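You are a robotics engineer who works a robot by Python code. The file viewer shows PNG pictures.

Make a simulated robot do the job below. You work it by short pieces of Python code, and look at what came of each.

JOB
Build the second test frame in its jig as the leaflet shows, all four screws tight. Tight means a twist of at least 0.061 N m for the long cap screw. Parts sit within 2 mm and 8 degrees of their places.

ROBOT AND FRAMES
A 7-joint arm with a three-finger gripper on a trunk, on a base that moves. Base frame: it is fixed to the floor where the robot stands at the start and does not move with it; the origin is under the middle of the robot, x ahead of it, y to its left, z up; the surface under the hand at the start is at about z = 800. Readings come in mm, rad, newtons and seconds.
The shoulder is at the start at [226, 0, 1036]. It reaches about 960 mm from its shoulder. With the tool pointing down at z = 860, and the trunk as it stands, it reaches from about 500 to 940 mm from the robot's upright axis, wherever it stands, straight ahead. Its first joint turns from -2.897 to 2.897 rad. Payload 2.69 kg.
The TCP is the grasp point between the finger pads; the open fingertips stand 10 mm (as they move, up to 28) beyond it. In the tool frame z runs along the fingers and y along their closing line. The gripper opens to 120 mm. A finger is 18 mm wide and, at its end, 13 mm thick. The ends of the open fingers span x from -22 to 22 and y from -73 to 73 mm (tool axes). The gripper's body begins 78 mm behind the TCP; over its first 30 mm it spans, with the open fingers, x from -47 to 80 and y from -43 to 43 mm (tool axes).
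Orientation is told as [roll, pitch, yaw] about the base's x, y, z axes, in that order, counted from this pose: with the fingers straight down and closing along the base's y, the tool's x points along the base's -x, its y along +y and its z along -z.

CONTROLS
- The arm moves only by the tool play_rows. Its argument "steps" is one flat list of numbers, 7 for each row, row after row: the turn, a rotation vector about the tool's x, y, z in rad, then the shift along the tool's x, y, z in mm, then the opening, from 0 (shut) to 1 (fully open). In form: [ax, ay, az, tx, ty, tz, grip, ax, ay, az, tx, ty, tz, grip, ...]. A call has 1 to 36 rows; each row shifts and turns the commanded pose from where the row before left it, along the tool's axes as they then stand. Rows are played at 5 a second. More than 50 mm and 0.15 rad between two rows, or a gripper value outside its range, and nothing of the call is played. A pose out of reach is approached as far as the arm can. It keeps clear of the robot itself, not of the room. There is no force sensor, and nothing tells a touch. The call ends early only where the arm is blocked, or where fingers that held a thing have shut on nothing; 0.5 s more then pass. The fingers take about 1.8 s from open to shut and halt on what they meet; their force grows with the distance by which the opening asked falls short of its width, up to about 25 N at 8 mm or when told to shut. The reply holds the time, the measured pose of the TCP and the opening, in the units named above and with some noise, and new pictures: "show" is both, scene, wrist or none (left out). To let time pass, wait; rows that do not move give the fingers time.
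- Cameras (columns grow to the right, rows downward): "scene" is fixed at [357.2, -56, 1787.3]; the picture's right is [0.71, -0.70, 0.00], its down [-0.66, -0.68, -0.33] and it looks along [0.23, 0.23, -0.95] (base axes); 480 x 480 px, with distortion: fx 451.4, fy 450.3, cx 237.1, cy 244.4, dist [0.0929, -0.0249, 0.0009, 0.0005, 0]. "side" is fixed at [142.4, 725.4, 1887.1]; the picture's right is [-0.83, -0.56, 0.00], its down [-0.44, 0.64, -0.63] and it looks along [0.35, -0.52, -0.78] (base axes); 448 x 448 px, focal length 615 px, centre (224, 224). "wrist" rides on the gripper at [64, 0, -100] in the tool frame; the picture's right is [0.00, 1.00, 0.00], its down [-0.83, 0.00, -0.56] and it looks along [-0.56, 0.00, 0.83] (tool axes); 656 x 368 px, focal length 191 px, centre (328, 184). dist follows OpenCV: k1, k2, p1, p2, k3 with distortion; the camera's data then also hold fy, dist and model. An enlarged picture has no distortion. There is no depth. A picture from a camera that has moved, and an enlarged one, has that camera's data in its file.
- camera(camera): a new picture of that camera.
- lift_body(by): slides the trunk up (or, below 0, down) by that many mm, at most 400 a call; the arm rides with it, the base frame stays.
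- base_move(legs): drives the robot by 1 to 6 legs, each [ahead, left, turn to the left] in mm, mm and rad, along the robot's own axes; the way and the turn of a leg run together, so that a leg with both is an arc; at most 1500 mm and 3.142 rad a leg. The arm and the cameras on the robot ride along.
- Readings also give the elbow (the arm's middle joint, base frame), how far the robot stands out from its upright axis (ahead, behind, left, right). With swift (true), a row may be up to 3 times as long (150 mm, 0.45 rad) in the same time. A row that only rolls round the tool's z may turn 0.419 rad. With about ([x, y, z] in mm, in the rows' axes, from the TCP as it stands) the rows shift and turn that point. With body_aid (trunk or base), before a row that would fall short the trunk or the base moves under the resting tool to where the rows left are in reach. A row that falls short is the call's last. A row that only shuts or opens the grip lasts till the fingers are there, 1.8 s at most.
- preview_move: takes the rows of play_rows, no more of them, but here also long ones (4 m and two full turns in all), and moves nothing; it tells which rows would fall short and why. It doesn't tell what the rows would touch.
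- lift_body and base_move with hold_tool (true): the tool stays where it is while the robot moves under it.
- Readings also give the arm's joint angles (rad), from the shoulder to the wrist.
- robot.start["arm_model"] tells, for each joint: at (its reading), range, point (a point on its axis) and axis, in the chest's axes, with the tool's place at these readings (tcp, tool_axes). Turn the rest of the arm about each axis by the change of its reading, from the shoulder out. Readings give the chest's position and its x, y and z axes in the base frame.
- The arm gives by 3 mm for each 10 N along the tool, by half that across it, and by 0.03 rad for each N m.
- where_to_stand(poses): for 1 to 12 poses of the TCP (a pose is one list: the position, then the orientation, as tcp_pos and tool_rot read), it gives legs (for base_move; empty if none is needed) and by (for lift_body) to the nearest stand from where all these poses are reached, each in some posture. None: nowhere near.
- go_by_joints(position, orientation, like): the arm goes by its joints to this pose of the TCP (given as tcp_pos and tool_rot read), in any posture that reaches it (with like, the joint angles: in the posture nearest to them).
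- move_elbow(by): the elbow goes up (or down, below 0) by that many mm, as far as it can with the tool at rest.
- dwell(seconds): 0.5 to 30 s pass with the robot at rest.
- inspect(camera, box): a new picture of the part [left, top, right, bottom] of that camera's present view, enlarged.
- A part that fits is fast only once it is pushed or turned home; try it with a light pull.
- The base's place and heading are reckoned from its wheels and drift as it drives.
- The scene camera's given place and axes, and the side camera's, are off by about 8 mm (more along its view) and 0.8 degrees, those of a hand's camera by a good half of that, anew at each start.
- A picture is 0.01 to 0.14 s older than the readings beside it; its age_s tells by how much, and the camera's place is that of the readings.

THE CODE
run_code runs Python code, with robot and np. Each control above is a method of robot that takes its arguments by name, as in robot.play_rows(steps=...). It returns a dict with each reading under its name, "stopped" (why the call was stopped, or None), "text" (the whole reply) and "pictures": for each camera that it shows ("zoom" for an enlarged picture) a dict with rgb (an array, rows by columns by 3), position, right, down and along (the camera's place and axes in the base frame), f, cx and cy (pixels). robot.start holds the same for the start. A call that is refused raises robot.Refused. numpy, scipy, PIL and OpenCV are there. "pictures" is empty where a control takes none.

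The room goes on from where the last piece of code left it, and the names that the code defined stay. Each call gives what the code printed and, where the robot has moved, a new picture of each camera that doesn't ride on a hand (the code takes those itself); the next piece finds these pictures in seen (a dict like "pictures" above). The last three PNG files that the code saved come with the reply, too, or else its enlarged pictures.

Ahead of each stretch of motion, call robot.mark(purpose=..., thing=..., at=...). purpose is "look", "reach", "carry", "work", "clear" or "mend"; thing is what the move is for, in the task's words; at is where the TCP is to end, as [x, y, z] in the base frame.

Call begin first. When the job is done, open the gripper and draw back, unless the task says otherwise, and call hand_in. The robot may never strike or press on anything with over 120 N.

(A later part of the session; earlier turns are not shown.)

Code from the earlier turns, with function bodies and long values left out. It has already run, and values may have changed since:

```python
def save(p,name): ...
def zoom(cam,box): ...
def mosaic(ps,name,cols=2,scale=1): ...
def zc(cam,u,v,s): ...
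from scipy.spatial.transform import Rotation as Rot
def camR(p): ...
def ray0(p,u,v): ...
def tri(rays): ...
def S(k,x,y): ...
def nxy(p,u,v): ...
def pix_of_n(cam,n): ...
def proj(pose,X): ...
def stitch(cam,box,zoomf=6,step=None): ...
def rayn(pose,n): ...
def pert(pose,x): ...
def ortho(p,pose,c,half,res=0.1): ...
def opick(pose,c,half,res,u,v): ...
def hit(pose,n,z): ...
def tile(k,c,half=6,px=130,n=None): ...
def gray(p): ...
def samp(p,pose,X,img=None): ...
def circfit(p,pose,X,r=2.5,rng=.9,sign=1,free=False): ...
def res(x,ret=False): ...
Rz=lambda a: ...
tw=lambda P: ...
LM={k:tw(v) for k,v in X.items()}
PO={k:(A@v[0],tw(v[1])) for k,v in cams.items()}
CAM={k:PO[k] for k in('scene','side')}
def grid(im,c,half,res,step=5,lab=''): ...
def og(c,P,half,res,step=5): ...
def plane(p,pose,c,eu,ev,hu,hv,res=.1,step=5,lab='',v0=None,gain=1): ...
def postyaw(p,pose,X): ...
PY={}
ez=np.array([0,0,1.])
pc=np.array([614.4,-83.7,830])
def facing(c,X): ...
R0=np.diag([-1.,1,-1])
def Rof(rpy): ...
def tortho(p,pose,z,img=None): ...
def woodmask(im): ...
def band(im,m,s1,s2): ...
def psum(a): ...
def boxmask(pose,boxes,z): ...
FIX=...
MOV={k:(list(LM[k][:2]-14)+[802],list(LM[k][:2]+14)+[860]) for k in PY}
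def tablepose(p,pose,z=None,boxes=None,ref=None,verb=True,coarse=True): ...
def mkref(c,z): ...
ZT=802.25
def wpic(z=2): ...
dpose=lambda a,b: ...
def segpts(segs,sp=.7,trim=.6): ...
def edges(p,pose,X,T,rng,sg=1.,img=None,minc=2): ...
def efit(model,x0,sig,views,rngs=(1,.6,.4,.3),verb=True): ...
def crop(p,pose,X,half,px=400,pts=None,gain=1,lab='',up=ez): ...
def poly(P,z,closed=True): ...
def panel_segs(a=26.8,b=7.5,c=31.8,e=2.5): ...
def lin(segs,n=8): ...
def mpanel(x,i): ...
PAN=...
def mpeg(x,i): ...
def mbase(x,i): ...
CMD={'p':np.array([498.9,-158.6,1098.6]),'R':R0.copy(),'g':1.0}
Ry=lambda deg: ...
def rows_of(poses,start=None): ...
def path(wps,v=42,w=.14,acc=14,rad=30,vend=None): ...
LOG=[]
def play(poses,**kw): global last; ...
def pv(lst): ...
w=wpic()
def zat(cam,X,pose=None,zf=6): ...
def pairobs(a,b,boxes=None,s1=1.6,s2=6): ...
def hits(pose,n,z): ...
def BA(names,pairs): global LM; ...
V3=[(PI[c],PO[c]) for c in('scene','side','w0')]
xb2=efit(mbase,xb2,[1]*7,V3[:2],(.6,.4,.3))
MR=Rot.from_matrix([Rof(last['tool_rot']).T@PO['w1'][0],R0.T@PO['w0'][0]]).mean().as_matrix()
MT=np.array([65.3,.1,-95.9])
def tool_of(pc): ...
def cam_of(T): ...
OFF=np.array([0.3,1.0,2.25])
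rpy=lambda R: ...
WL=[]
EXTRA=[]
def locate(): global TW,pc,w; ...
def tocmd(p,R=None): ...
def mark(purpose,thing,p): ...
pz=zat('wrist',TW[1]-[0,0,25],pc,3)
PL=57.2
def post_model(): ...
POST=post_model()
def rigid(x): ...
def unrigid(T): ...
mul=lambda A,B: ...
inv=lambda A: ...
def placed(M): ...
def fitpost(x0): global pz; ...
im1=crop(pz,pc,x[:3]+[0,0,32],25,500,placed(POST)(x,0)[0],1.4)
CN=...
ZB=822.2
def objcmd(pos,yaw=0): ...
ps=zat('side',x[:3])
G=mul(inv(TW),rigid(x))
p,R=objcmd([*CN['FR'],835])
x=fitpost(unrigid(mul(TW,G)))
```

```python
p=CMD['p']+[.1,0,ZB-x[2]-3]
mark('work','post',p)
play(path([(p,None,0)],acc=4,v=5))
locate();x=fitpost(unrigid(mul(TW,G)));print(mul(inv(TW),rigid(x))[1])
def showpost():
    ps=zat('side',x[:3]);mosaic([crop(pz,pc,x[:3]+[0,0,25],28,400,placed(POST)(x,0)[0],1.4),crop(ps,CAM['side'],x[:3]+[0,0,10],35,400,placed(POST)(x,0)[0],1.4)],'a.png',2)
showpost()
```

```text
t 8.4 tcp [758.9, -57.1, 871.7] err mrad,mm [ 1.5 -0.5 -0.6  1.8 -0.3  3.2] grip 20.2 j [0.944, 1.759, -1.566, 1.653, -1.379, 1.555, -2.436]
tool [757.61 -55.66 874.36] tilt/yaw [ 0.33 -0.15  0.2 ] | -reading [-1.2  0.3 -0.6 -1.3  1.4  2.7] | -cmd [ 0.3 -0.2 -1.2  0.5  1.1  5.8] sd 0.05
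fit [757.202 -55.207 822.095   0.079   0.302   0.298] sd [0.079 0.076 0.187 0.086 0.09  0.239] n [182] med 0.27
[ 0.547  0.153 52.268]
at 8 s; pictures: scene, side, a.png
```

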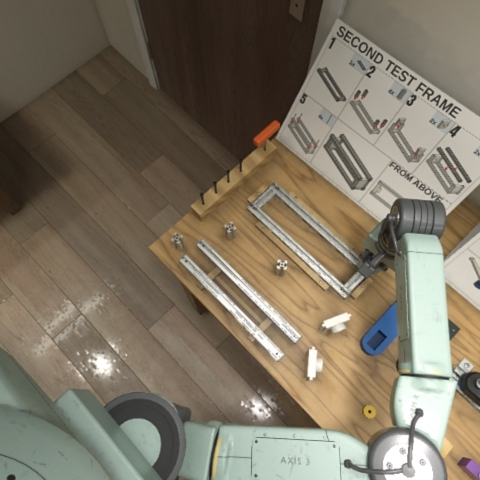

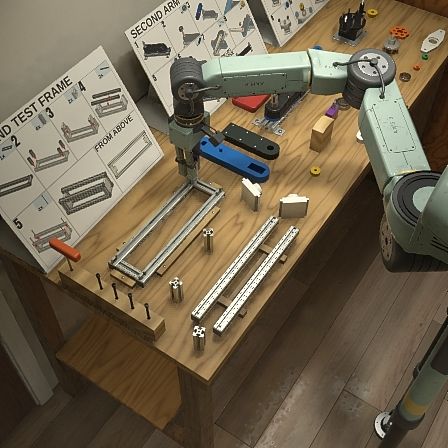

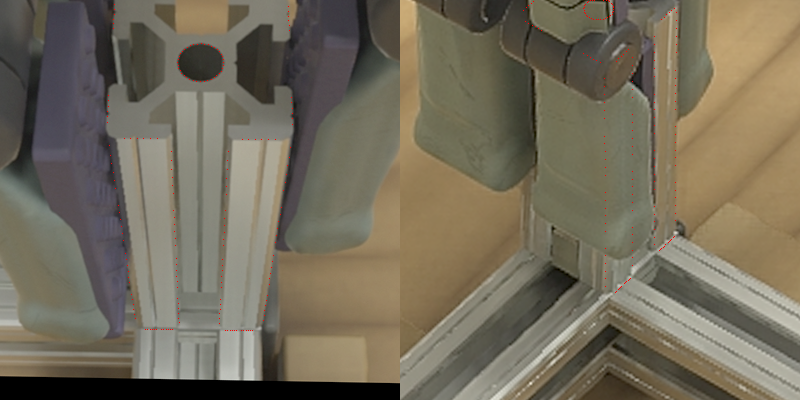

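```python
E0=np.array([0,1.4,3.5])  # usual work position minus command
def addpost(c): MOV[c]=(list(CN[c]-10)+[820],list(CN[c]+10)+[880])
def release(thing,g=.33,up=2.5):
    mark('clear',thing,CMD['p']+[0,0,45])
    play([(CMD['p']+[0,0,up],CMD['R'],g),(CMD['p']+[0,0,up],CMD['R'],g),(CMD['p']+[0,0,up],CMD['R'],g)])
def top_of(c,views):
    X=np.r_[CN[c],ZB+PL];out=[]
    for cam,po in views:
        p=zat(cam,X,po);Q,r_,e=circfit(p,po,X);print(c,cam,(Q-X)[:2].round(2),round(r_,2),round(e,2),'yaw',round(postyaw(p,po,Q),2));out.append(crop(p,po,X-[0,0,15],30,300,gain=1.2))
    return out
release('post');addpost('FR')
g=np.r_[LM['P3'][:2],898]-E0
mark('reach','post',g-[0,0,43])
play(path([(CMD['p']+[0,0,55],None,.33),(g+[0,0,28],Ry(PY['P3']),.33),(g,None,.33)],rad=20))
locate();mosaic(top_of('FR',[('side',CAM['side']),('wrist',pc)]),'a.png')
```

```text
t 9.1 tcp [758.9, -57.2, 871.6] err mrad,mm [-0.5  0.5 -0.6  1.8 -0.4  0.6] grip 39.2 j [0.944, 1.761, -1.566, 1.655, -1.379, 1.557, -2.436]
t 11.6 tcp [621.1, 75.0, 894.2] err mrad,mm [ 1.2 -1.6 -3.3  1.1 -0.1 -0.3] grip 39.2 j [0.909, 1.799, -1.433, 2.126, -1.306, 1.564, -2.566]
tool [620.63  74.73 897.16] tilt/yaw [ 0.12 -0.05 37.59] | -reading [ 1.   0.7  0.  -0.5 -0.3  3. ] | -cmd [ 2.2 -0.9 -3.2  0.6 -0.3  2.7] sd 0.04
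FR side [-0.16  1.09] 2.45 0.22 yaw 15.66
FR wrist [ 0.37 -0.34] 2.56 0.02 yaw 0.24
at 12 s; pictures: scene, side, a.png
```

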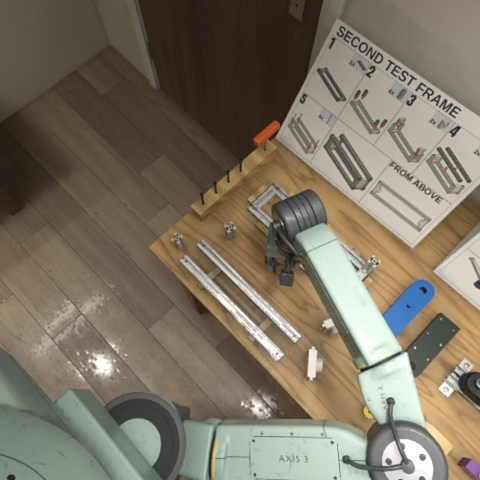

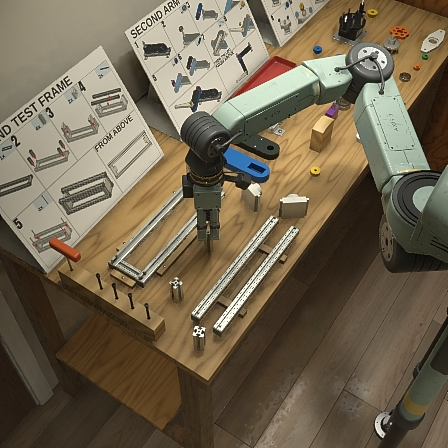

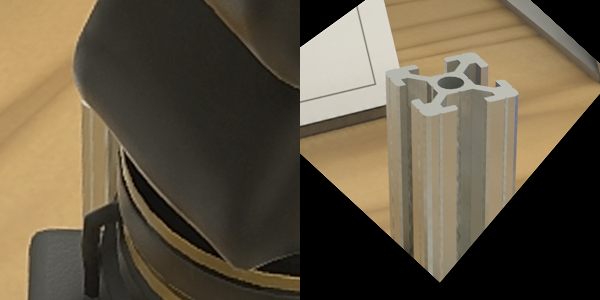

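```python
def take_post(k,c,z=856,lift=55,via=[]):
    global G,x
    p,R=tocmd([*LM[k][:2],z],Ry(PY[k]));mark('reach','post',p)
    play(path([(p,R,None)])+[(p,R,0.)]);assert 18<last['grip_width']<22
    locate();x=fitpost([*TW[1][:2],ZT,0,0,PY[k]]);G=mul(inv(TW),rigid(x));print(G[1])
    T=mul((np.eye(3),np.r_[CN[c],836]),inv(G));p=T[1]-E0;R=T[0]
    mark('carry','post',p-[0,0,14])
    play(path([(CMD['p']+[0,0,lift],None,0)]+via+[(p+[0,0,26],R,0),(p,R,0)],vend=9));MOV.pop(k)
    locate();x=fitpost(unrigid(mul(TW,G)));G=mul(inv(TW),rigid(x));print(G[1],'off',x[:2]-CN[c]);showpost()
E0=np.array([0.2,1.,3.2])
take_post('P3','NR')
```

```text
t 13.7 tcp [619.7, 76.0, 853.2] err mrad,mm [ 0.6 -2.1  2.5  0.3 -0.8 -0.1] grip 20.0 j [0.899, 1.752, -1.518, 2.15, -1.389, 1.513, -2.555]
tool [619.84  76.51 856.66] tilt/yaw [ 0.1   0.03 38.1 ] | -reading [ 3.4  1.8 -0.1  0.1  0.5  3.5] | -cmd [ 4.  -0.3  2.4  0.4 -0.3  3.3] sd 0.04
fit [619.855  76.709 802.296  -0.214  -0.175  38.095] sd [0.073 0.071 0.174 0.079 0.08  0.223] n [194] med 0.18
[-0.099  0.051 54.362]
t 16.1 tcp [683.9, -56.9, 886.7] err mrad,mm [ 0.4  0.6 -0.   1.4 -0.6 -0.5] grip 20.0 j [1.112, 1.805, -1.504, 1.925, -1.325, 1.545, -2.323]
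tool [683.25 -55.68 889.85] tilt/yaw [ 0.47 -0.02  0.  ] | -reading [ 1.2 -0.3  0.  -0.7  1.2  3.1] | -cmd [ 1.6  0.3 -0.   0.8  0.7  2.7] sd 0.04
fit [683.334 -55.229 835.377   0.049   0.104   0.049] sd [0.081 0.072 0.186 0.081 0.086 0.234] n [184] med 0.26
[-0.072  0.011 54.472] off [ 0.534 -0.289]
at 16 s; pictures: scene, side, a.png
```

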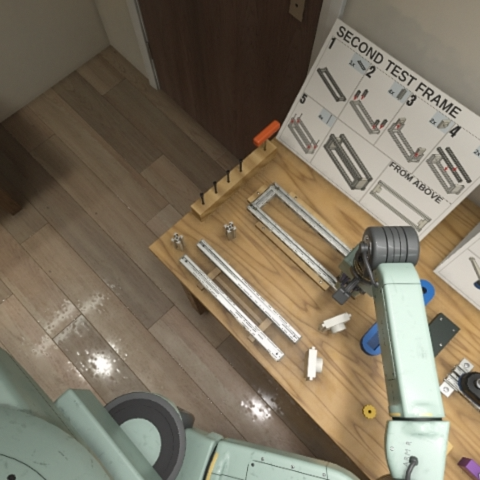

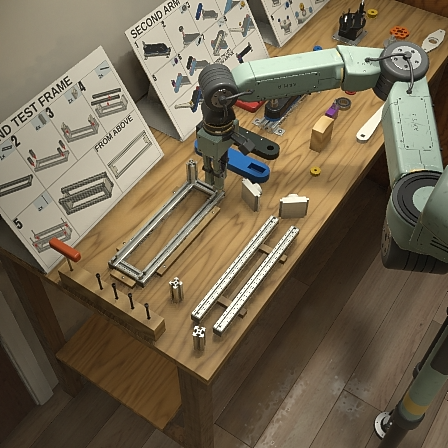

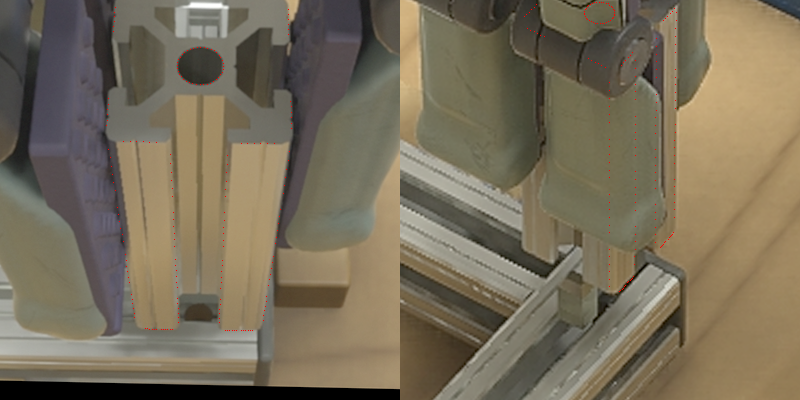

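```python
def seat_post(c):
    global x
    d=np.r_[CN[c]-x[:2],0];p=CMD['p']+d+[0,0,ZB-x[2]-3];mark('work','post',p)
    play(path([(CMD['p']+d-[0,0,max(.5,x[2]-833.5)],None,0),(p,None,0)],acc=3.5,v=5,rad=1))
    locate();x=fitpost(unrigid(mul(TW,G)));print('off',x[:3]-np.r_[CN[c],ZB]);showpost()
seat_post('NR')
```

```text
t 17.3 tcp [682.9, -55.5, 874.2] err mrad,mm [-0.6 -1.4 -0.   1.   0.6  3.2] grip 20.0 j [1.11, 1.789, -1.529, 1.937, -1.349, 1.527, -2.316]
tool [682.24 -54.99 876.62] tilt/yaw [ 0.4  -0.09  0.04] | -reading [ 1.   0.5  0.7 -0.7  0.5  2.4] | -cmd [ 0.4 -0.9  0.7  0.3  1.1  5.6] sd 0.04
fit [681.861 -54.545 822.254   0.025   0.519   0.07 ] sd [0.076 0.072 0.185 0.081 0.087 0.222] n [187] med 0.24
off [-0.939  0.395  0.054]
at 17 s; pictures: scene, side, a.png
```

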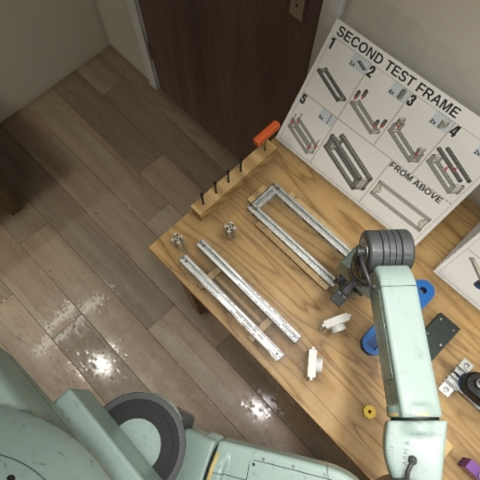

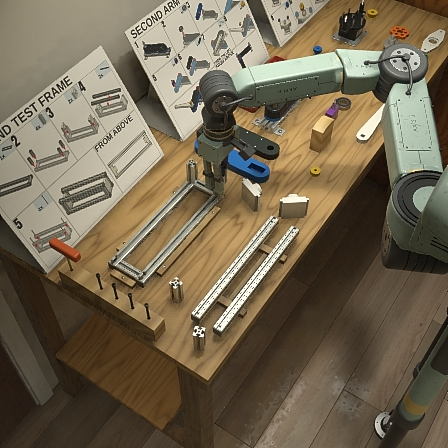

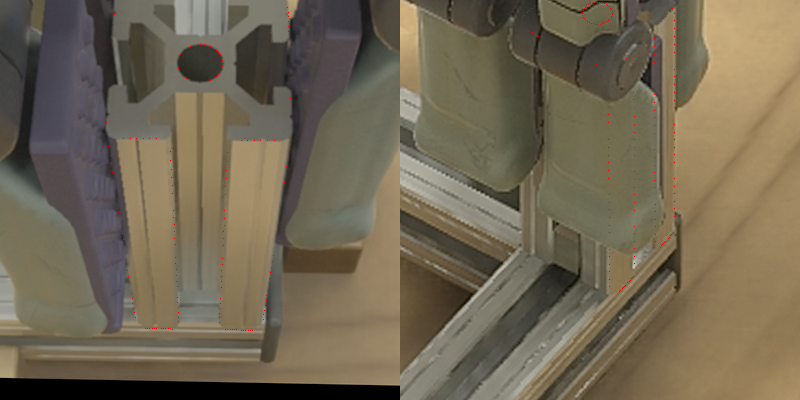

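```python
sd_=stitch('side',[100,165,235,295])
xb3=efit(mbase,xb2,[1,1,.001,1,.001,.001,.001],[(sd_,CAM['side'])],(.8,.6,.4,.3))
xb4=efit(mbase,xb2,[1,1,.001,1,.001,.001,.001],[V3[1]],(.8,.6,.4,.3))
pz6=zat('wrist',np.r_[CN['NR'],ZB+10],pc,6)
P_=np.r_[CN['NR'],ZB]
mosaic([grid(ortho(p,po,P_,16,.07),P_,16,.07) for p,po in((pz6,pc),(sd_,CAM['side']),V3[1])],'a.png',3)
```

```text
fit [719.954  85.022 822.201  -0.054  37.193 149.967   3.608] sd [0.025 0.05  0.001 0.02  0.001 0.001 0.001] n [182] med 0.34
fit [720.01   85.045 822.201  -0.015  37.193 149.967   3.608] sd [0.02  0.044 0.001 0.016 0.001 0.001 0.001] n [192] med 0.24
at 17 s; pictures: a.png
```

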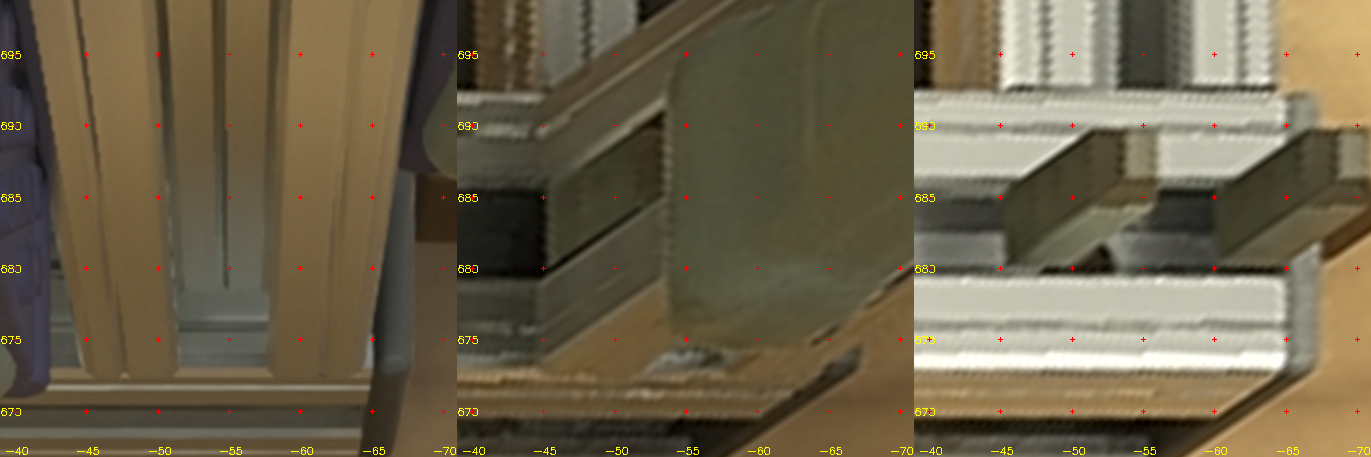

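```python
def release(thing,g=.33,d=(0,0,2.6),n=3):
    mark('clear',thing,CMD['p']+[0,0,45]);q=CMD['p']+np.array(d)
    play([(q,CMD['R'],CMD['g'])]*(2 if np.hypot(d[0],d[1])>0 else 1)+[(q,CMD['R'],g)]*n)
def over_post(k,g_=.33):
    g=np.r_[LM[k][:2],898]-E0;mark('reach','post',g-[0,0,42])
    play(path([(CMD['p']+[0,0,55],None,g_),(g+[0,0,28],Ry(PY[k]),g_),(g,None,g_)],rad=20,vend=10));locate()
release('post',d=(.35,-.3,2.8));addpost('NR');over_post('P2')
mosaic(top_of('FR',[('side',CAM['side']),('scene',CAM['scene'])])+top_of('NR',[('side',CAM['side']),('scene',CAM['scene'])]),'a.png',4)
```

```text
t 18.8 tcp [683.3, -56.4, 874.7] err mrad,mm [ 0.4  0.6 -0.   1.  -0.   0.9] grip 39.0 j [1.112, 1.791, -1.525, 1.937, -1.346, 1.529, -2.316]
t 21.6 tcp [601.0, 216.6, 893.5] err mrad,mm [ 1.5  1.7 -1.9  0.7  0.5 -1.3] grip 39.0 j [0.518, 1.847, -1.491, 2.019, -1.286, 1.524, -1.375]
tool [600.29 217.53 897.07] tilt/yaw [  0.04   0.07 -15.01] | -reading [-0.8 -0.5 -0.  -0.7  0.9  3.6] | -cmd [ 0.7  1.2 -1.9 -0.   1.4  2.3] sd 0.05
FR side [-0.17 -0.29] 2.4 0.29 yaw -38.61
FR scene [ 0.29 -0.3 ] 2.53 0.01 yaw 0.1
NR side [-0.31  0.45] 2.55 0.05 yaw 0.11
NR scene [-0.13 -0.16] 2.51 0.3 yaw 4.0
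at 22 s; pictures: scene, side, a.png
```

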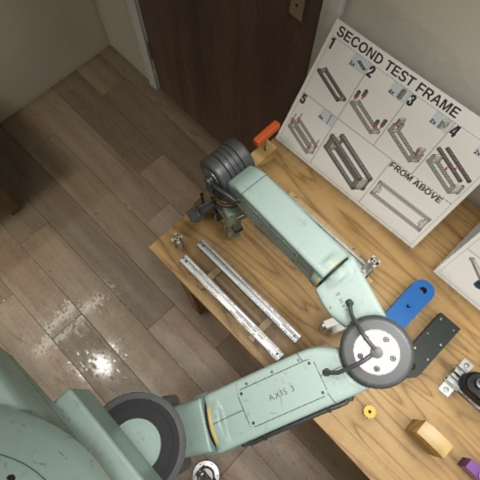

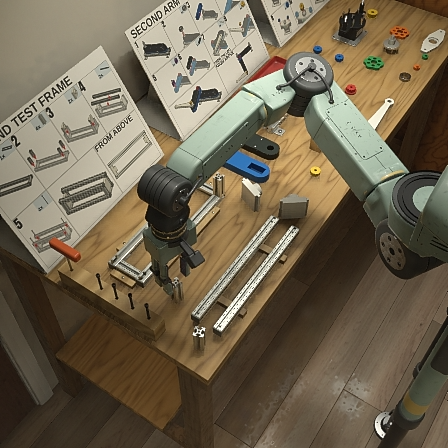

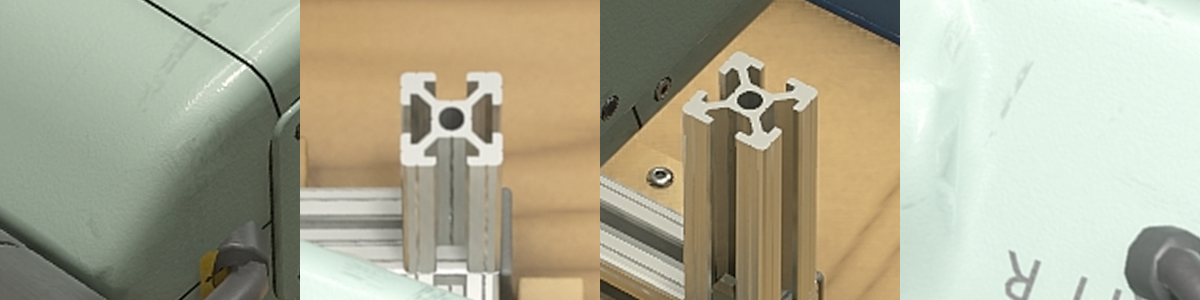

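```python
take_post('P2','FL')
```

```text
t 23.6 tcp [601.2, 214.9, 853.1] err mrad,mm [ 2.7  4.8 -3.9  0.7 -0.8 -0.6] grip 20.0 j [0.513, 1.799, -1.567, 2.044, -1.363, 1.47, -1.36]
tool [600.19 216.37 856.21] tilt/yaw [  0.06   0.15 -14.99] | -reading [-0.9 -1.   0.3 -1.   1.5  3.1] | -cmd [ 1.8  3.8 -3.6 -0.3  0.7  2.5] sd 0.06
fit [600.356 216.648 802.203   0.081  -0.006 -14.814] sd [0.081 0.07  0.183 0.078 0.086 0.238] n [184] med 0.24
[-0.24   0.291 54.007]
t 25.8 tcp [756.4, 224.9, 886.1] err mrad,mm [-5.   0.5  0.1 -0.5  1.1 -0.7] grip 20.0 j [0.339, 1.768, -1.567, 1.461, -1.377, 1.6, -2.012]
tool [756.38 225.08 890.09] tilt/yaw [-0.23  0.08 -0.25] | -reading [ 2.  -1.6 -1.3 -0.   0.2  4. ] | -cmd [-3.  -1.1 -1.2 -0.5  1.3  3.3] sd 0.09
fit [756.552 224.939 836.08   -0.377  -0.076  -0.101] sd [0.087 0.077 0.184 0.085 0.091 0.238] n [180] med 0.2
[-0.244  0.081 54.007] off [-0.648 -0.121]
at 26 s; pictures: scene, side, a.png
```

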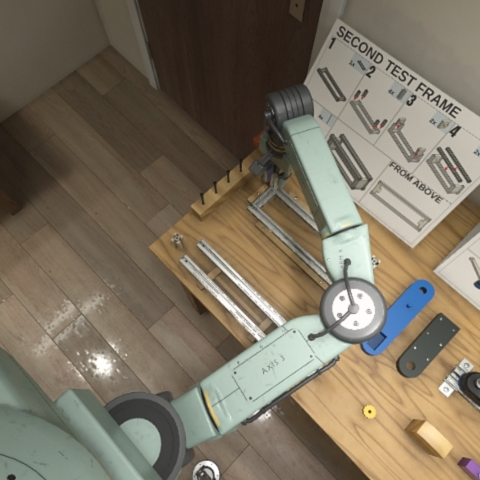

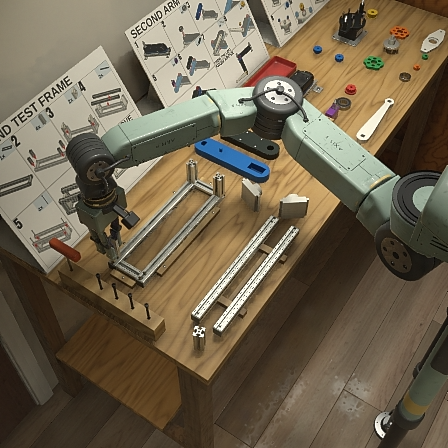

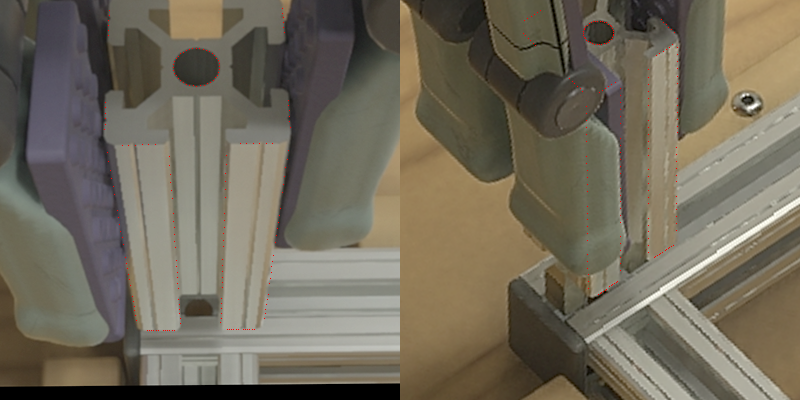

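```python
seat_post('FL')
```

```text
t 27.0 tcp [757.7, 223.6, 873.5] err mrad,mm [-5.   0.5 -1.9  0.2 -0.3  3.6] grip 20.0 j [0.34, 1.749, -1.583, 1.464, -1.393, 1.583, -2.012]
tool [757.06 224.41 876.35] tilt/yaw [-0.18  0.09 -0.29] | -reading [ 2.8 -1.5 -0.  -0.6  0.8  2.8] | -cmd [-2.2 -0.9 -1.9 -0.5  0.5  6.4] sd 0.08
fit [757.265 224.582 822.247  -0.007  -0.042  -0.108] sd [0.089 0.099 0.18  0.108 0.093 0.253] n [174] med 0.28
off [ 0.065 -0.478  0.047]
at 27 s; pictures: scene, side, a.png
```

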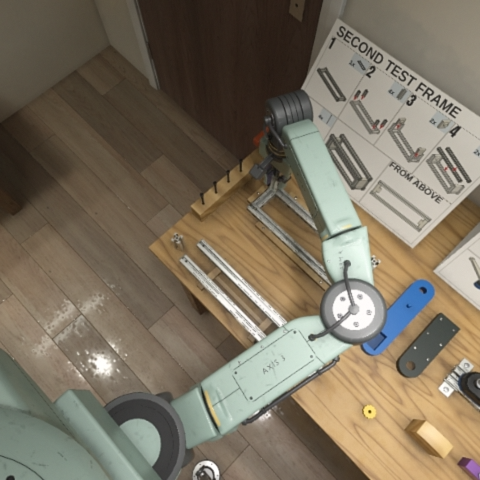

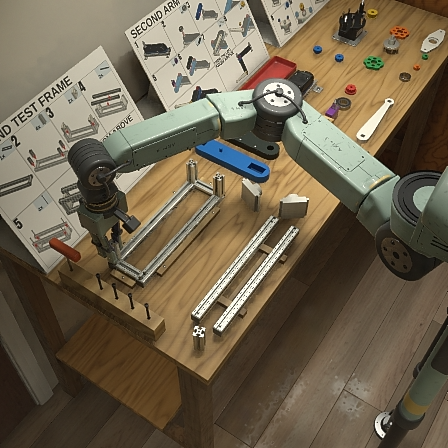

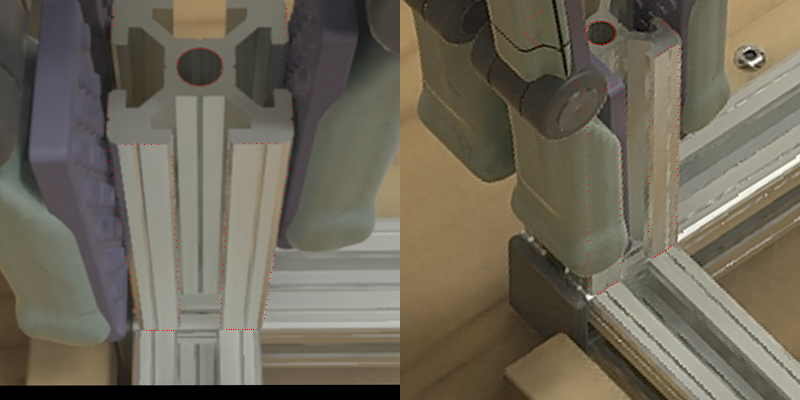

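```python
release('post',d=(0,.3,3));addpost('FL')
g=np.r_[LM['P1'][:2],900]-E0;mark('reach','post',g-[0,0,38])
play(path([(CMD['p']+[0,0,62],None,.33),(g+[0,0,38],Ry(PY['P1']),.33),(g,None,.33)],rad=22,vend=10));locate()
mosaic(top_of('FL',[('side',CAM['side']),('scene',CAM['scene'])])+[crop(zat('side',LM['P1']),CAM['side'],LM['P1'],60,300)],'a.png',3)
```

```text
t 28.5 tcp [757.5, 223.7, 873.2] err mrad,mm [-3.  -1.5  0.1 -0.  -0.5  0.3] grip 39.3 j [0.339, 1.749, -1.583, 1.464, -1.393, 1.581, -2.012]
t 31.3 tcp [498.2, 279.8, 896.2] err mrad,mm [ 4.1  0.6 -4.1 -0.6  0.9 -0.6] grip 39.3 j [0.323, 1.833, -1.431, 2.161, -1.278, 1.536, -1.674]
tool [498.67 279.76 900.18] tilt/yaw [ 0.28 -0.03 21.91] | -reading [ 0.7 -1.  -0.6  0.5 -0.   4. ] | -cmd [ 4.8 -0.4 -4.7 -0.1  0.8  3.4] sd 0.08
FL side [0.67 0.55] 2.55 0.04 yaw -0.18
FL scene [0.67 0.74] 2.55 0.01 yaw -0.26
at 31 s; pictures: scene, side, a.png
```

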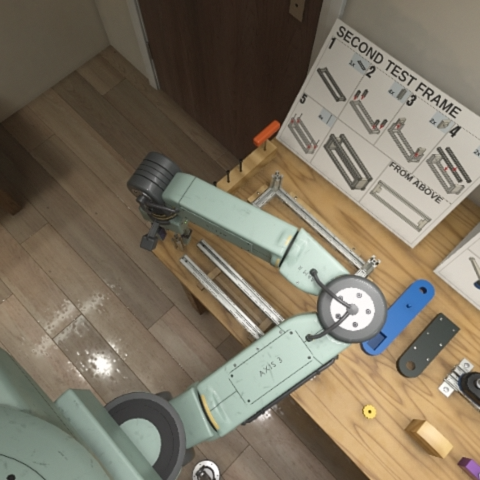

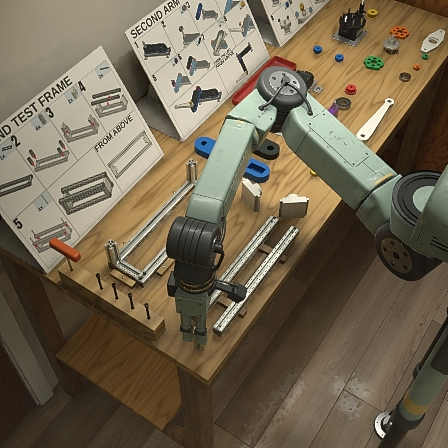

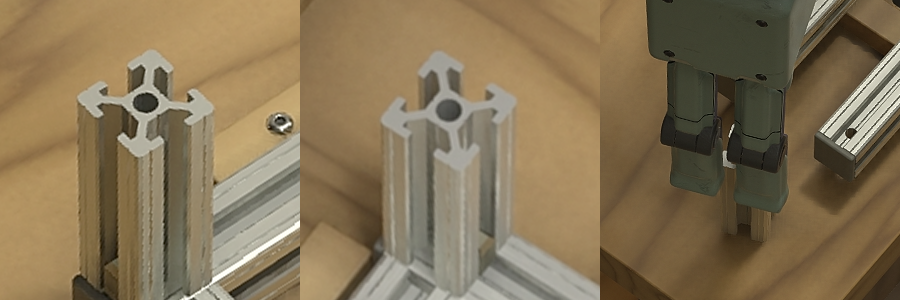

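```python
sd_=stitch('side',[100,165,235,295]);sc_=stitch('scene',[240,160,385,305]);V2=[(sc_,CAM['scene']),(sd_,CAM['side'])]
xb3=efit(mbase,xb2,[1,1,.001,1,.001,.001,.001],V2,(.8,.6,.4,.3))
xf=efit(placed(POST),[757.8,225.6,ZB,0,0,0],[1,1,.1,1,1,1],V2)
P_=np.r_[CN['FL'],ZB]
mosaic([crop(*v,xf[:3]+[0,0,28],28,457,placed(POST)(xf,0)[0],1.2) for v in V2]+[grid(ortho(p,po,P_,16,.07),P_,16,.07) for p,po in V2],'a.png',2)
```

```text
fit [720.081  85.008 822.201  -0.074  37.193 149.967   3.608] sd [0.018 0.074 0.001 0.014 0.001 0.001 0.001] n [97, 123] med 0.36
fit [758.015 225.635 822.282  -0.059  -0.203  -0.069] sd [0.043 0.065 0.045 0.071 0.054 0.151] n [205, 206] med 0.35
at 31 s; pictures: a.png
```

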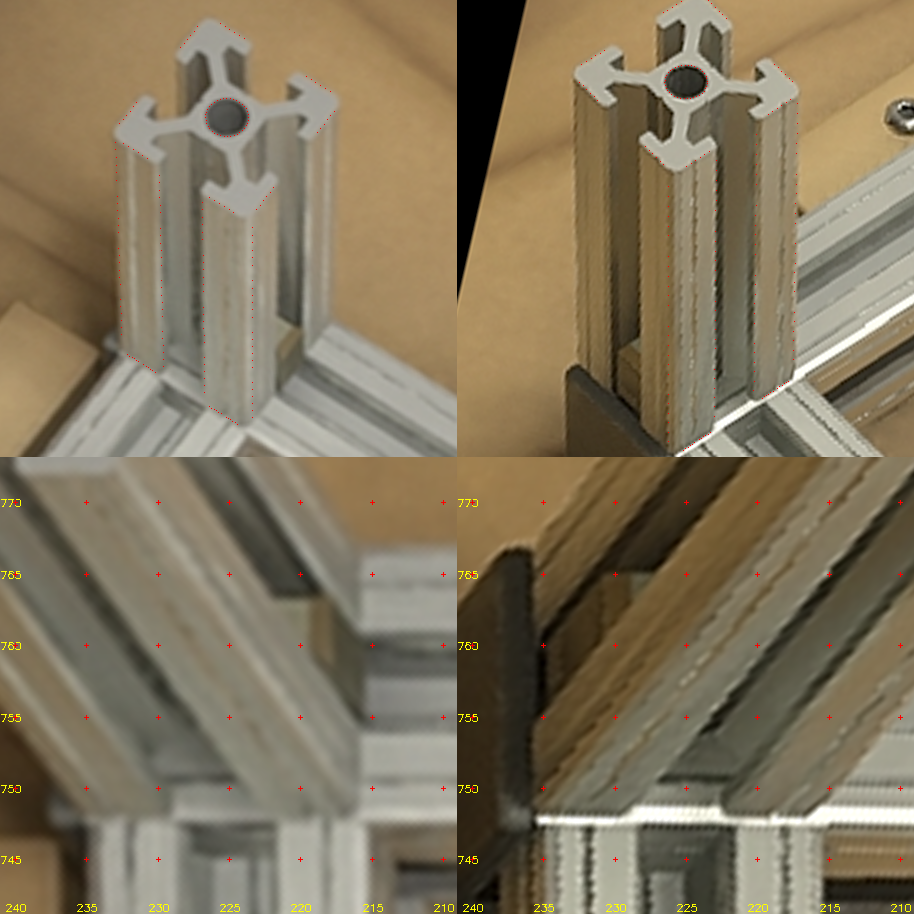

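```python
CN['NL']=np.array([683.0,225.06]);take_post('P1','NL',z=863,lift=64)
```

```text
t 33.2 tcp [500.5, 281.3, 861.5] err mrad,mm [ 2.1  6.  -0.8  1.4  2.2  1.9] grip 19.9 j [0.309, 1.791, -1.515, 2.171, -1.353, 1.494, -1.672]
tool [500.   280.91 863.26] tilt/yaw [-0.06  0.25 22.43] | -reading [ 1.6 -2.1  0.4 -0.5 -0.4  1.8] | -cmd [ 3.8  4.  -0.4  0.9  1.8  3.6] sd 0.1
fit [498.946 280.11  802.275  -0.841  -0.375  22.764] sd [0.075 0.068 0.181 0.077 0.082 0.228] n [185] med 0.23
[ 1.007 -0.377 60.992]
t 35.5 tcp [683.9, 225.9, 894.4] err mrad,mm [ 3.2  0.1 -1.2 -0.2  2.5  0.6] grip 19.9 j [0.438, 1.794, -1.52, 1.737, -1.332, 1.567, -1.831]
tool [684.6  226.38 898.25] tilt/yaw [ 1.15  0.33 -0.37] | -reading [0.  0.9 0.6 0.7 0.5 3.8] | -cmd [ 3.2  0.9 -0.5  0.5  3.   4.5] sd 0.05
fit [683.173 227.161 837.377   0.106   0.067  -0.018] sd [0.079 0.07  0.191 0.079 0.085 0.235] n [171] med 0.19
[ 1.073 -0.441 60.884] off [0.173 2.101]
at 36 s; pictures: scene, side, a.png
```

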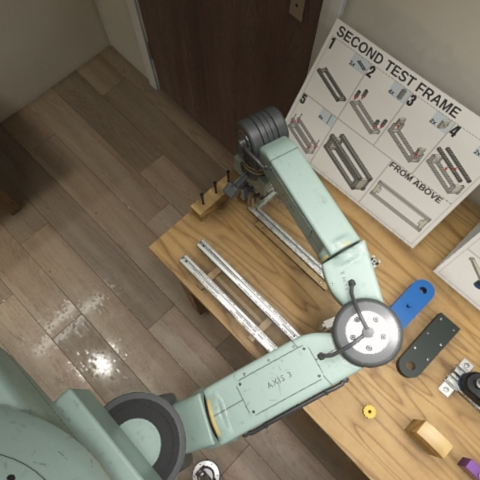

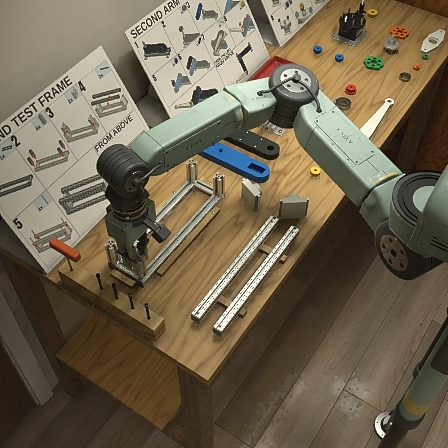

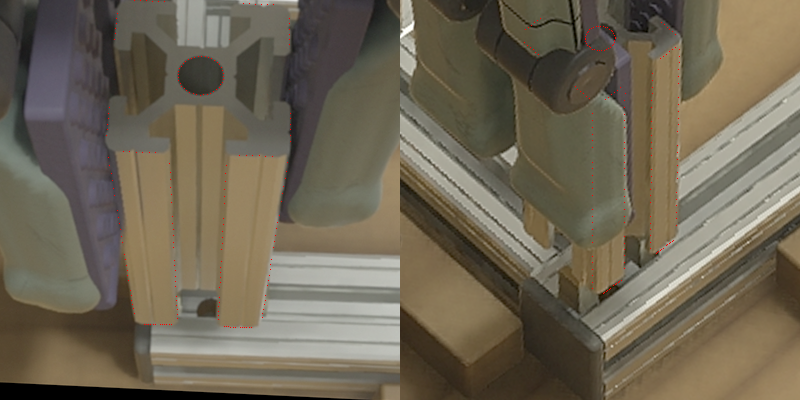

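```python
play(path([(CMD['p']+np.r_[CN['NL']+[0,.2]-x[:2],834.3-x[2]],None,0)],acc=4))
locate();x=fitpost(unrigid(mul(TW,G)));print('off',x[:2]-CN['NL'])
if np.abs(x[:2]-CN['NL']).max()<.9: seat_post('NL')
else: showpost()
```

```text
t 36.3 tcp [684.9, 222.5, 891.9] err mrad,mm [ 1.2  1.1 -0.2  1.   1.   1.2] grip 19.9 j [0.445, 1.789, -1.524, 1.742, -1.337, 1.562, -1.833]
tool [684.44 224.29 894.58] tilt/yaw [ 1.14  0.33 -0.34] | -reading [ 1.8 -0.1  0.2 -0.5  1.8  2.7] | -cmd [3.1 0.9 0.  0.5 2.8 3.9] sd 0.05
fit [683.19  225.144 833.676   0.166  -0.101  -0.2  ] sd [0.076 0.08  0.191 0.089 0.079 0.225] n [181] med 0.22
off [0.19  0.084]
t 37.4 tcp [683.9, 222.1, 880.7] err mrad,mm [ 5.2 -5.   0.8  0.2  0.7  4.5] grip 19.9 j [0.452, 1.775, -1.539, 1.759, -1.358, 1.543, -1.826]
tool [683.13 223.2  883.13] tilt/yaw [ 1.31  0.08 -0.35] | -reading [ 0.8  1.6 -1.1 -0.8  1.1  2.4] | -cmd [ 6.  -3.4 -0.3 -0.6  1.8  6.9] sd 0.06
fit [681.503 224.424 822.275   0.526   0.259   0.137] sd [0.079 0.086 0.203 0.094 0.084 0.238] n [184] med 0.27
off [-1.497 -0.636  0.075]
at 37 s; pictures: scene, side, a.png
```

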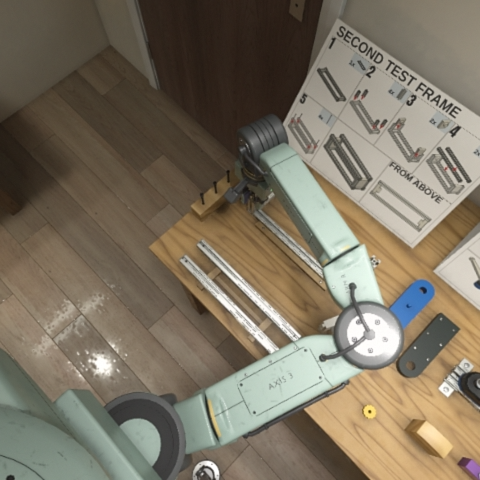

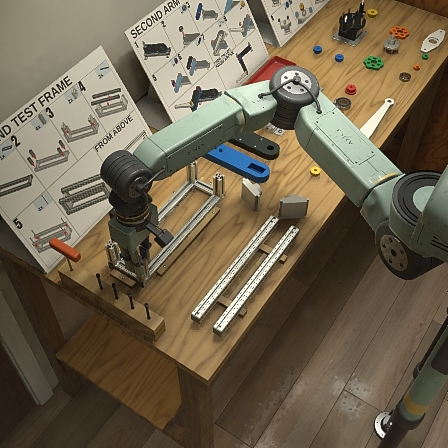

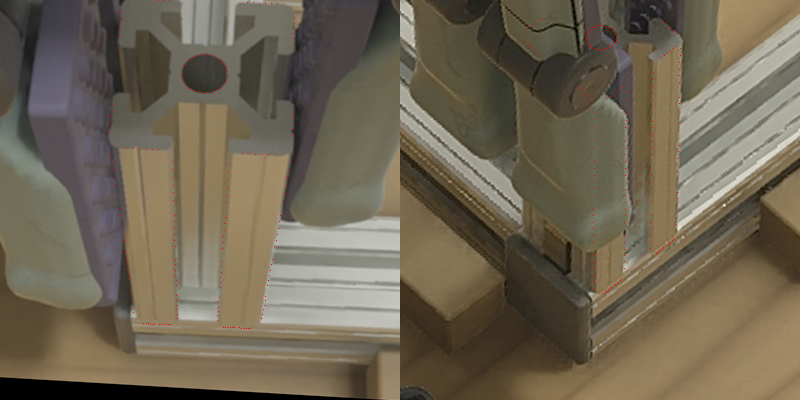

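```python
sd_=stitch('side',[100,165,235,295]);xb3=efit(mbase,xb2,[1,1,.001,1,.001,.001,.001],[(sd_,CAM['side'])],(1,.8,.6,.4,.3))
play([(CMD['p']+[.5,.3,1.8],CMD['R'],0),(CMD['p']+[1.0,.7,2.6],CMD['R'],0)])
locate();x=fitpost(x);print('off',x[:2]-CN['NL'])
sd_=stitch('side',[100,165,235,295]);xb3=efit(mbase,xb2,[1,1,.001,1,.001,.001,.001],[(sd_,CAM['side'])],(1,.8,.6,.4,.3));showpost()
```

```text
fit [719.726  85.048 822.201   0.064  37.193 149.967   3.608] sd [0.025 0.081 0.001 0.021 0.001 0.001 0.001] n [142] med 0.36
t 38.0 tcp [685.3, 221.9, 880.5] err mrad,mm [ 1.2  1.1  0.8  0.6 -0.2  1.7] grip 19.9 j [0.447, 1.775, -1.539, 1.751, -1.353, 1.548, -1.831]
tool [684.23 223.39 883.16] tilt/yaw [ 1.13  0.44 -0.33] | -reading [ 1.7  1.8 -0.6 -1.1  1.5  2.7] | -cmd [ 2.9  2.9  0.3 -0.5  1.3  4.3] sd 0.06
fit [680.917 224.331 822.461   0.258   1.839   0.2  ] sd [0.08  0.099 0.221 0.108 0.092 0.248] n [158] med 0.27
off [-2.083 -0.729]
fit [719.751  85.    822.201   0.055  37.193 149.967   3.608] sd [0.025 0.073 0.001 0.02  0.001 0.001 0.001] n [144] med 0.35
at 38 s; pictures: scene, side, a.png
```

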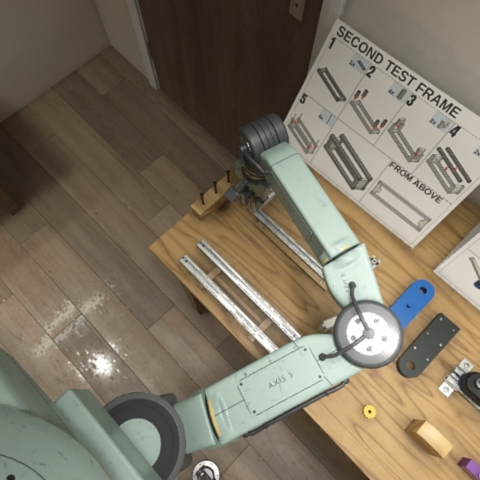

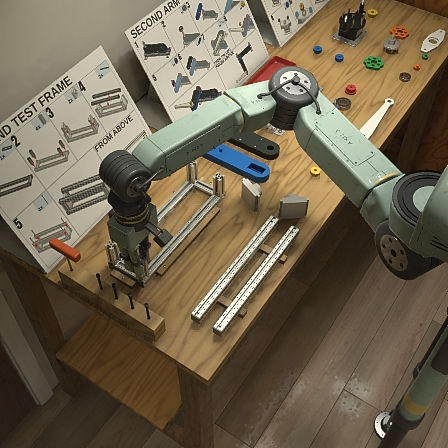

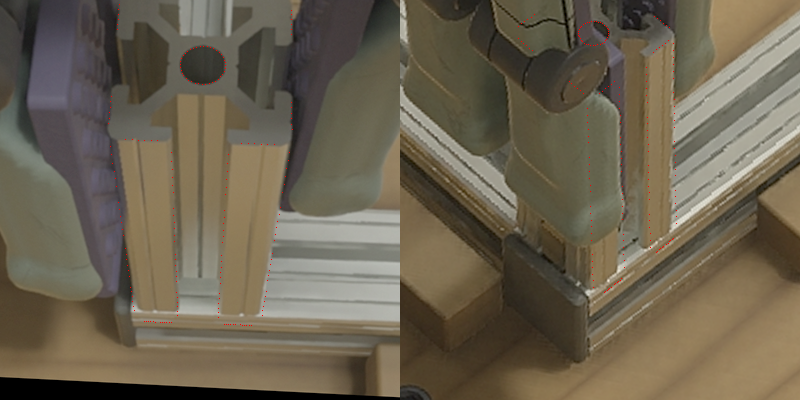

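```python
x=fitpost([682.9,224.3,ZB,0.2,0,0]);print('off',x[:2]-CN['NL']);showpost()
pa=PAN['A'];R=Rz(np.radians(pa[3]));c_=np.r_[pa[:2],830]
pb=PAN['B'];Rb=Rz(np.radians(pb[3]));cb=np.r_[pb[:2],830]
def mboss(q,i):
    a=np.linspace(0,2*np.pi,40,endpoint=False);D=np.outer(np.cos(a),R[:,0])+np.outer(np.sin(a),ez);T=np.outer(-np.sin(a),R[:,0])+np.outer(np.cos(a),ez)
    c=np.r_[pa[:2],q[0]]-q[1]*R[:,1];return np.r_[c+q[2]*D,c+q[3]*D],np.r_[T,T]
q=efit(mboss,[830,21.8,15,9],[3,3,1,1],[V3[2]],(2,1,.6))
mosaic([crop(pz,pc,x[:3]+[0,0,25],28,400,placed(POST)(x,0)[0],1.4),crop(*V3[2],c_,40,400,mboss(q,0)[0]),crop(*V3[1],c_-R[:,0]*30-[0,0,22],14,400,gain=1.4),crop(*V3[1],cb+Rb[:,0]*30-[0,0,22],14,400,gain=1.4)],'a.png',4)
```

```text
fit [682.96  224.456 822.144   0.373  -0.015   0.011] sd [0.078 0.081 0.197 0.09  0.081 0.236] n [181] med 0.22
off [-0.04  -0.604]
fit [831.238  20.874  15.618   8.279] sd [0.771 0.243 0.348 0.261] n [44] med 0.5
at 38 s; pictures: a.png
```

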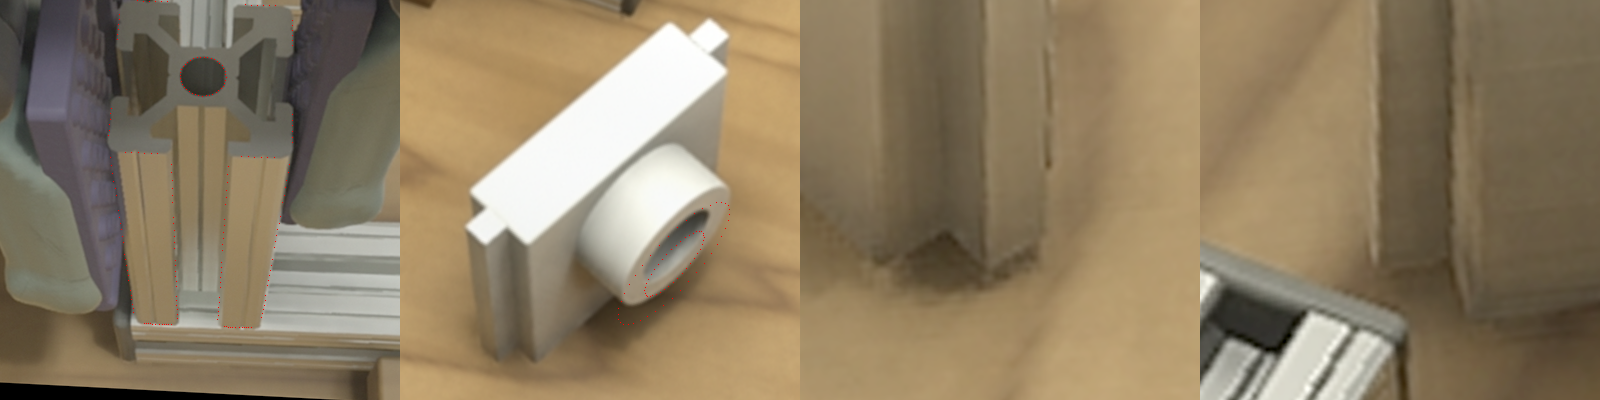

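```python
q=efit(mboss,[840,21.8,15,9],[3,3,1,1],[V3[2]],(2,1,.6))
release('post',d=(0,0,.4));addpost('NL')
for k in PAN: MOV['pan'+k]=(list(PAN[k][:2]-30)+[802],list(PAN[k][:2]+30)+[859])
gA=np.r_[pa[:2]-7*Rz(np.radians(pa[3]))[:2,1],856]
g=gA+[0,0,44]-E0;mark('reach','panel',gA-E0)
play(path([(CMD['p']+[0,0,50],None,.36),(g+[0,0,32],Ry(pa[3]),.42),(g,None,.42)],rad=20,vend=10));locate()
VF=[('side',CAM['side']),('scene',CAM['scene'])]
mosaic(top_of('FL',VF)+top_of('NL',VF),'a.png',4);save(w,'b.png')
```

```text
fit [838.614  20.888  14.742   9.196] sd [0.364 0.12  0.144 0.163] n [73] med 0.21
t 39.3 tcp [685.2, 221.9, 880.5] err mrad,mm [ 1.2  1.1  0.8  0.5 -0.2  1.3] grip 39.1 j [0.447, 1.775, -1.539, 1.751, -1.353, 1.548, -1.829]
t 42.3 tcp [612.2, -88.8, 896.4] err mrad,mm [-1.4  1.7  5.6  1.   2.5 -0.4] grip 50.7 j [1.321, 1.745, -1.396, 2.138, -1.33, 1.623, -1.901]
tool [611.37 -88.87 899.34] tilt/yaw [  0.02   0.12 -23.12] | -reading [ 1.8  0.4 -1.5 -0.8 -0.1  2.9] | -cmd [0.4 2.1 4.1 0.2 2.5 2.5] sd 0.03
FL side [-0.07  0.44] 2.56 0.04 yaw 0.22
FL scene [-0.04  0.61] 2.56 0.02 yaw 0.02
NL side [-0.22 -0.98] 2.56 0.04 yaw -0.1
NL scene [-0.23 -0.82] 2.56 0.02 yaw -0.47
at 42 s; pictures: scene, side, a.png, b.png
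```

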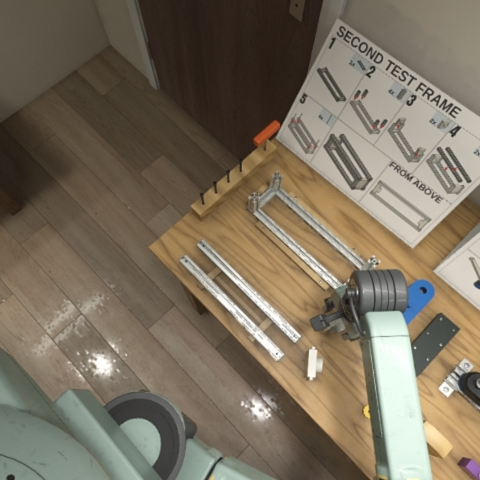

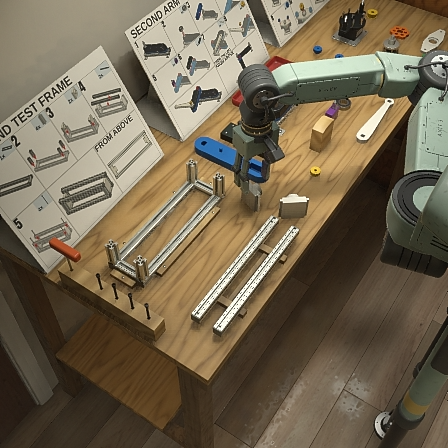

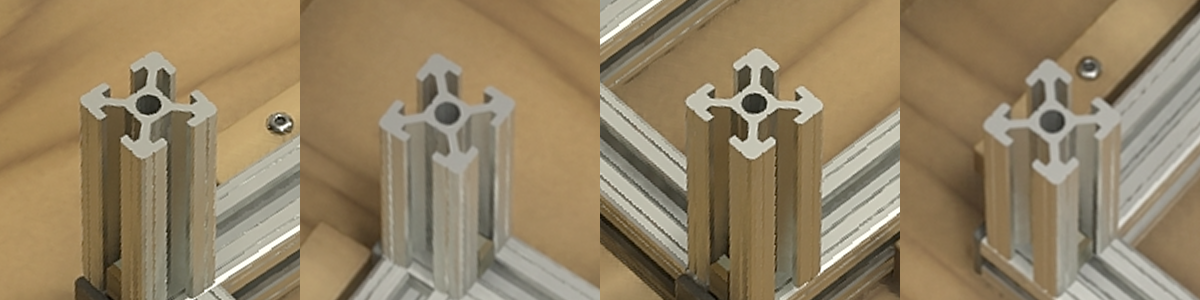

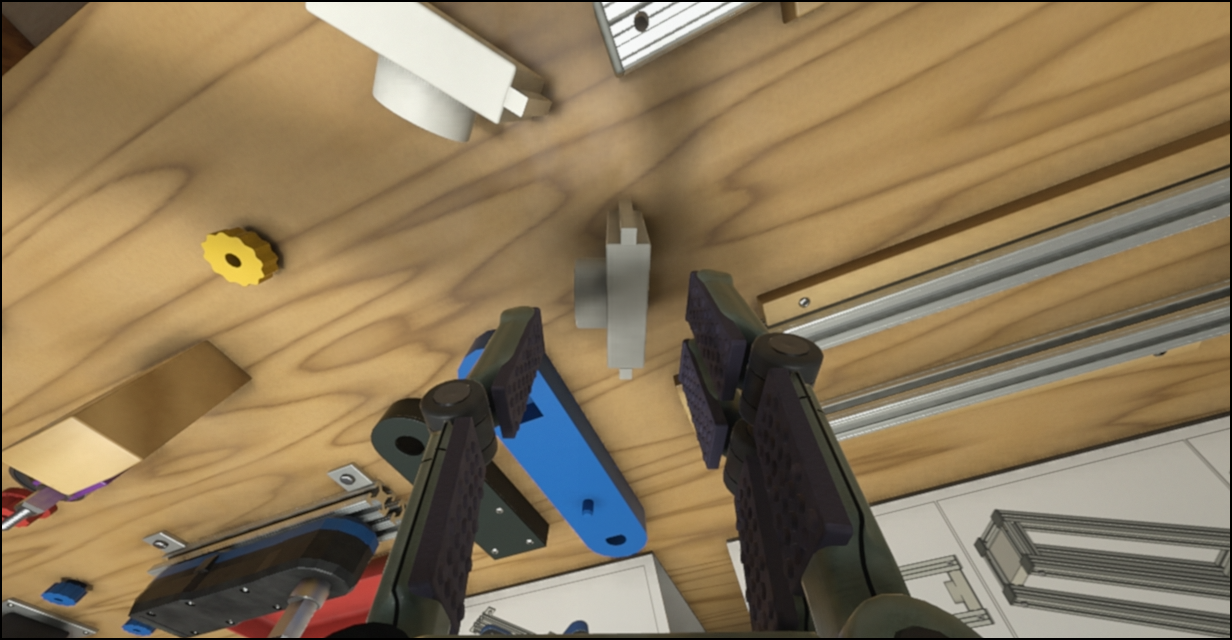

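```python
CN['NL']=np.array([682.8,225.06])
gA=np.r_[pa[:2]-6.6*Rz(np.radians(pa[3]))[:2,1],854]
p,R=tocmd(gA,Ry(pa[3]));p=.5*(p+gA-E0);mark('reach','panel',p)
play(path([(p,R,None)])+[(p,R,0.)])
locate()
PH=56.1
def panel_model(a=26.5,b=7.8,c=32.,e=2.65):
    segs=[(np.array(u)+[0,0,PH],np.array(v)+[0,0,PH]) for u,v in panel_segs(a,b,c,e)]
    for s in(-1,1):
        segs+=[([-a,s*b,PH],[0,s*b,PH]),([0,s*b,PH],[a,s*b,PH])]
        for z in(0,28): segs+=[([-c,s*e,z],[-c,s*e,z+28]),([-a+.3,s*b,z],[-a+.3,s*b,z+28])]
        segs+=[([-a,s*e,0],[-a,s*b,0])]
    segs+=[([-c,-e,0],[-c,e,0])]
    return lin(segs,8)
PANEL=panel_model()
pz=zat('wrist',np.r_[pa[:2],850]-8*Rz(np.radians(pa[3]))[:,0],pc,2.8)
def mp(q,i):
    R,t=rigid(q[:6]);m=panel_model(*q[6:]);return m[0]@R.T+t,m[1]@R.T
x0=np.r_[TW[1][:2]+6.6*TW[0][:2,1],ZT,0,0,pa[3]]
q=efit(mp,np.r_[x0,26.5,7.8,32,2.65],[1,1,.1,1,1,1,.5,.5,.5,.5],[(pz,pc)],(1.5,1,.6,.3))
mosaic([crop(pz,pc,q[:3]+[-6,0,48],36,700,mp(q,0)[0],1.2),crop(zat('wrist',q[:3]+[-28,12,10],pc),pc,q[:3]+[-28,12,10],15,700,gain=1.3)],'a.png')
```

```text
t 44.4 tcp [610.9, -90.7, 851.6] err mrad,mm [-2.   4.2 -0.4 -0.4  1.   0.5] grip 29.2 j [1.323, 1.693, -1.494, 2.164, -1.426, 1.567, -1.883]
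tool [611.52 -90.06 854.08] tilt/yaw [ -0.     0.11 -23.64] | -reading [ 2.3 -0.2 -0.5  0.6  0.6  2.5] | -cmd [ 0.3  3.9 -0.9  0.2  1.6  2.9] sd 0.04
fit [614.224 -84.139 802.237  -0.269  -0.295 -23.575  26.424   7.942  31.646   2.738] sd [0.09  0.082 0.099 0.09  0.081 0.062 0.056 0.034 0.085 0.033] n [198] med 0.31
at 44 s; pictures: scene, side, a.png
```

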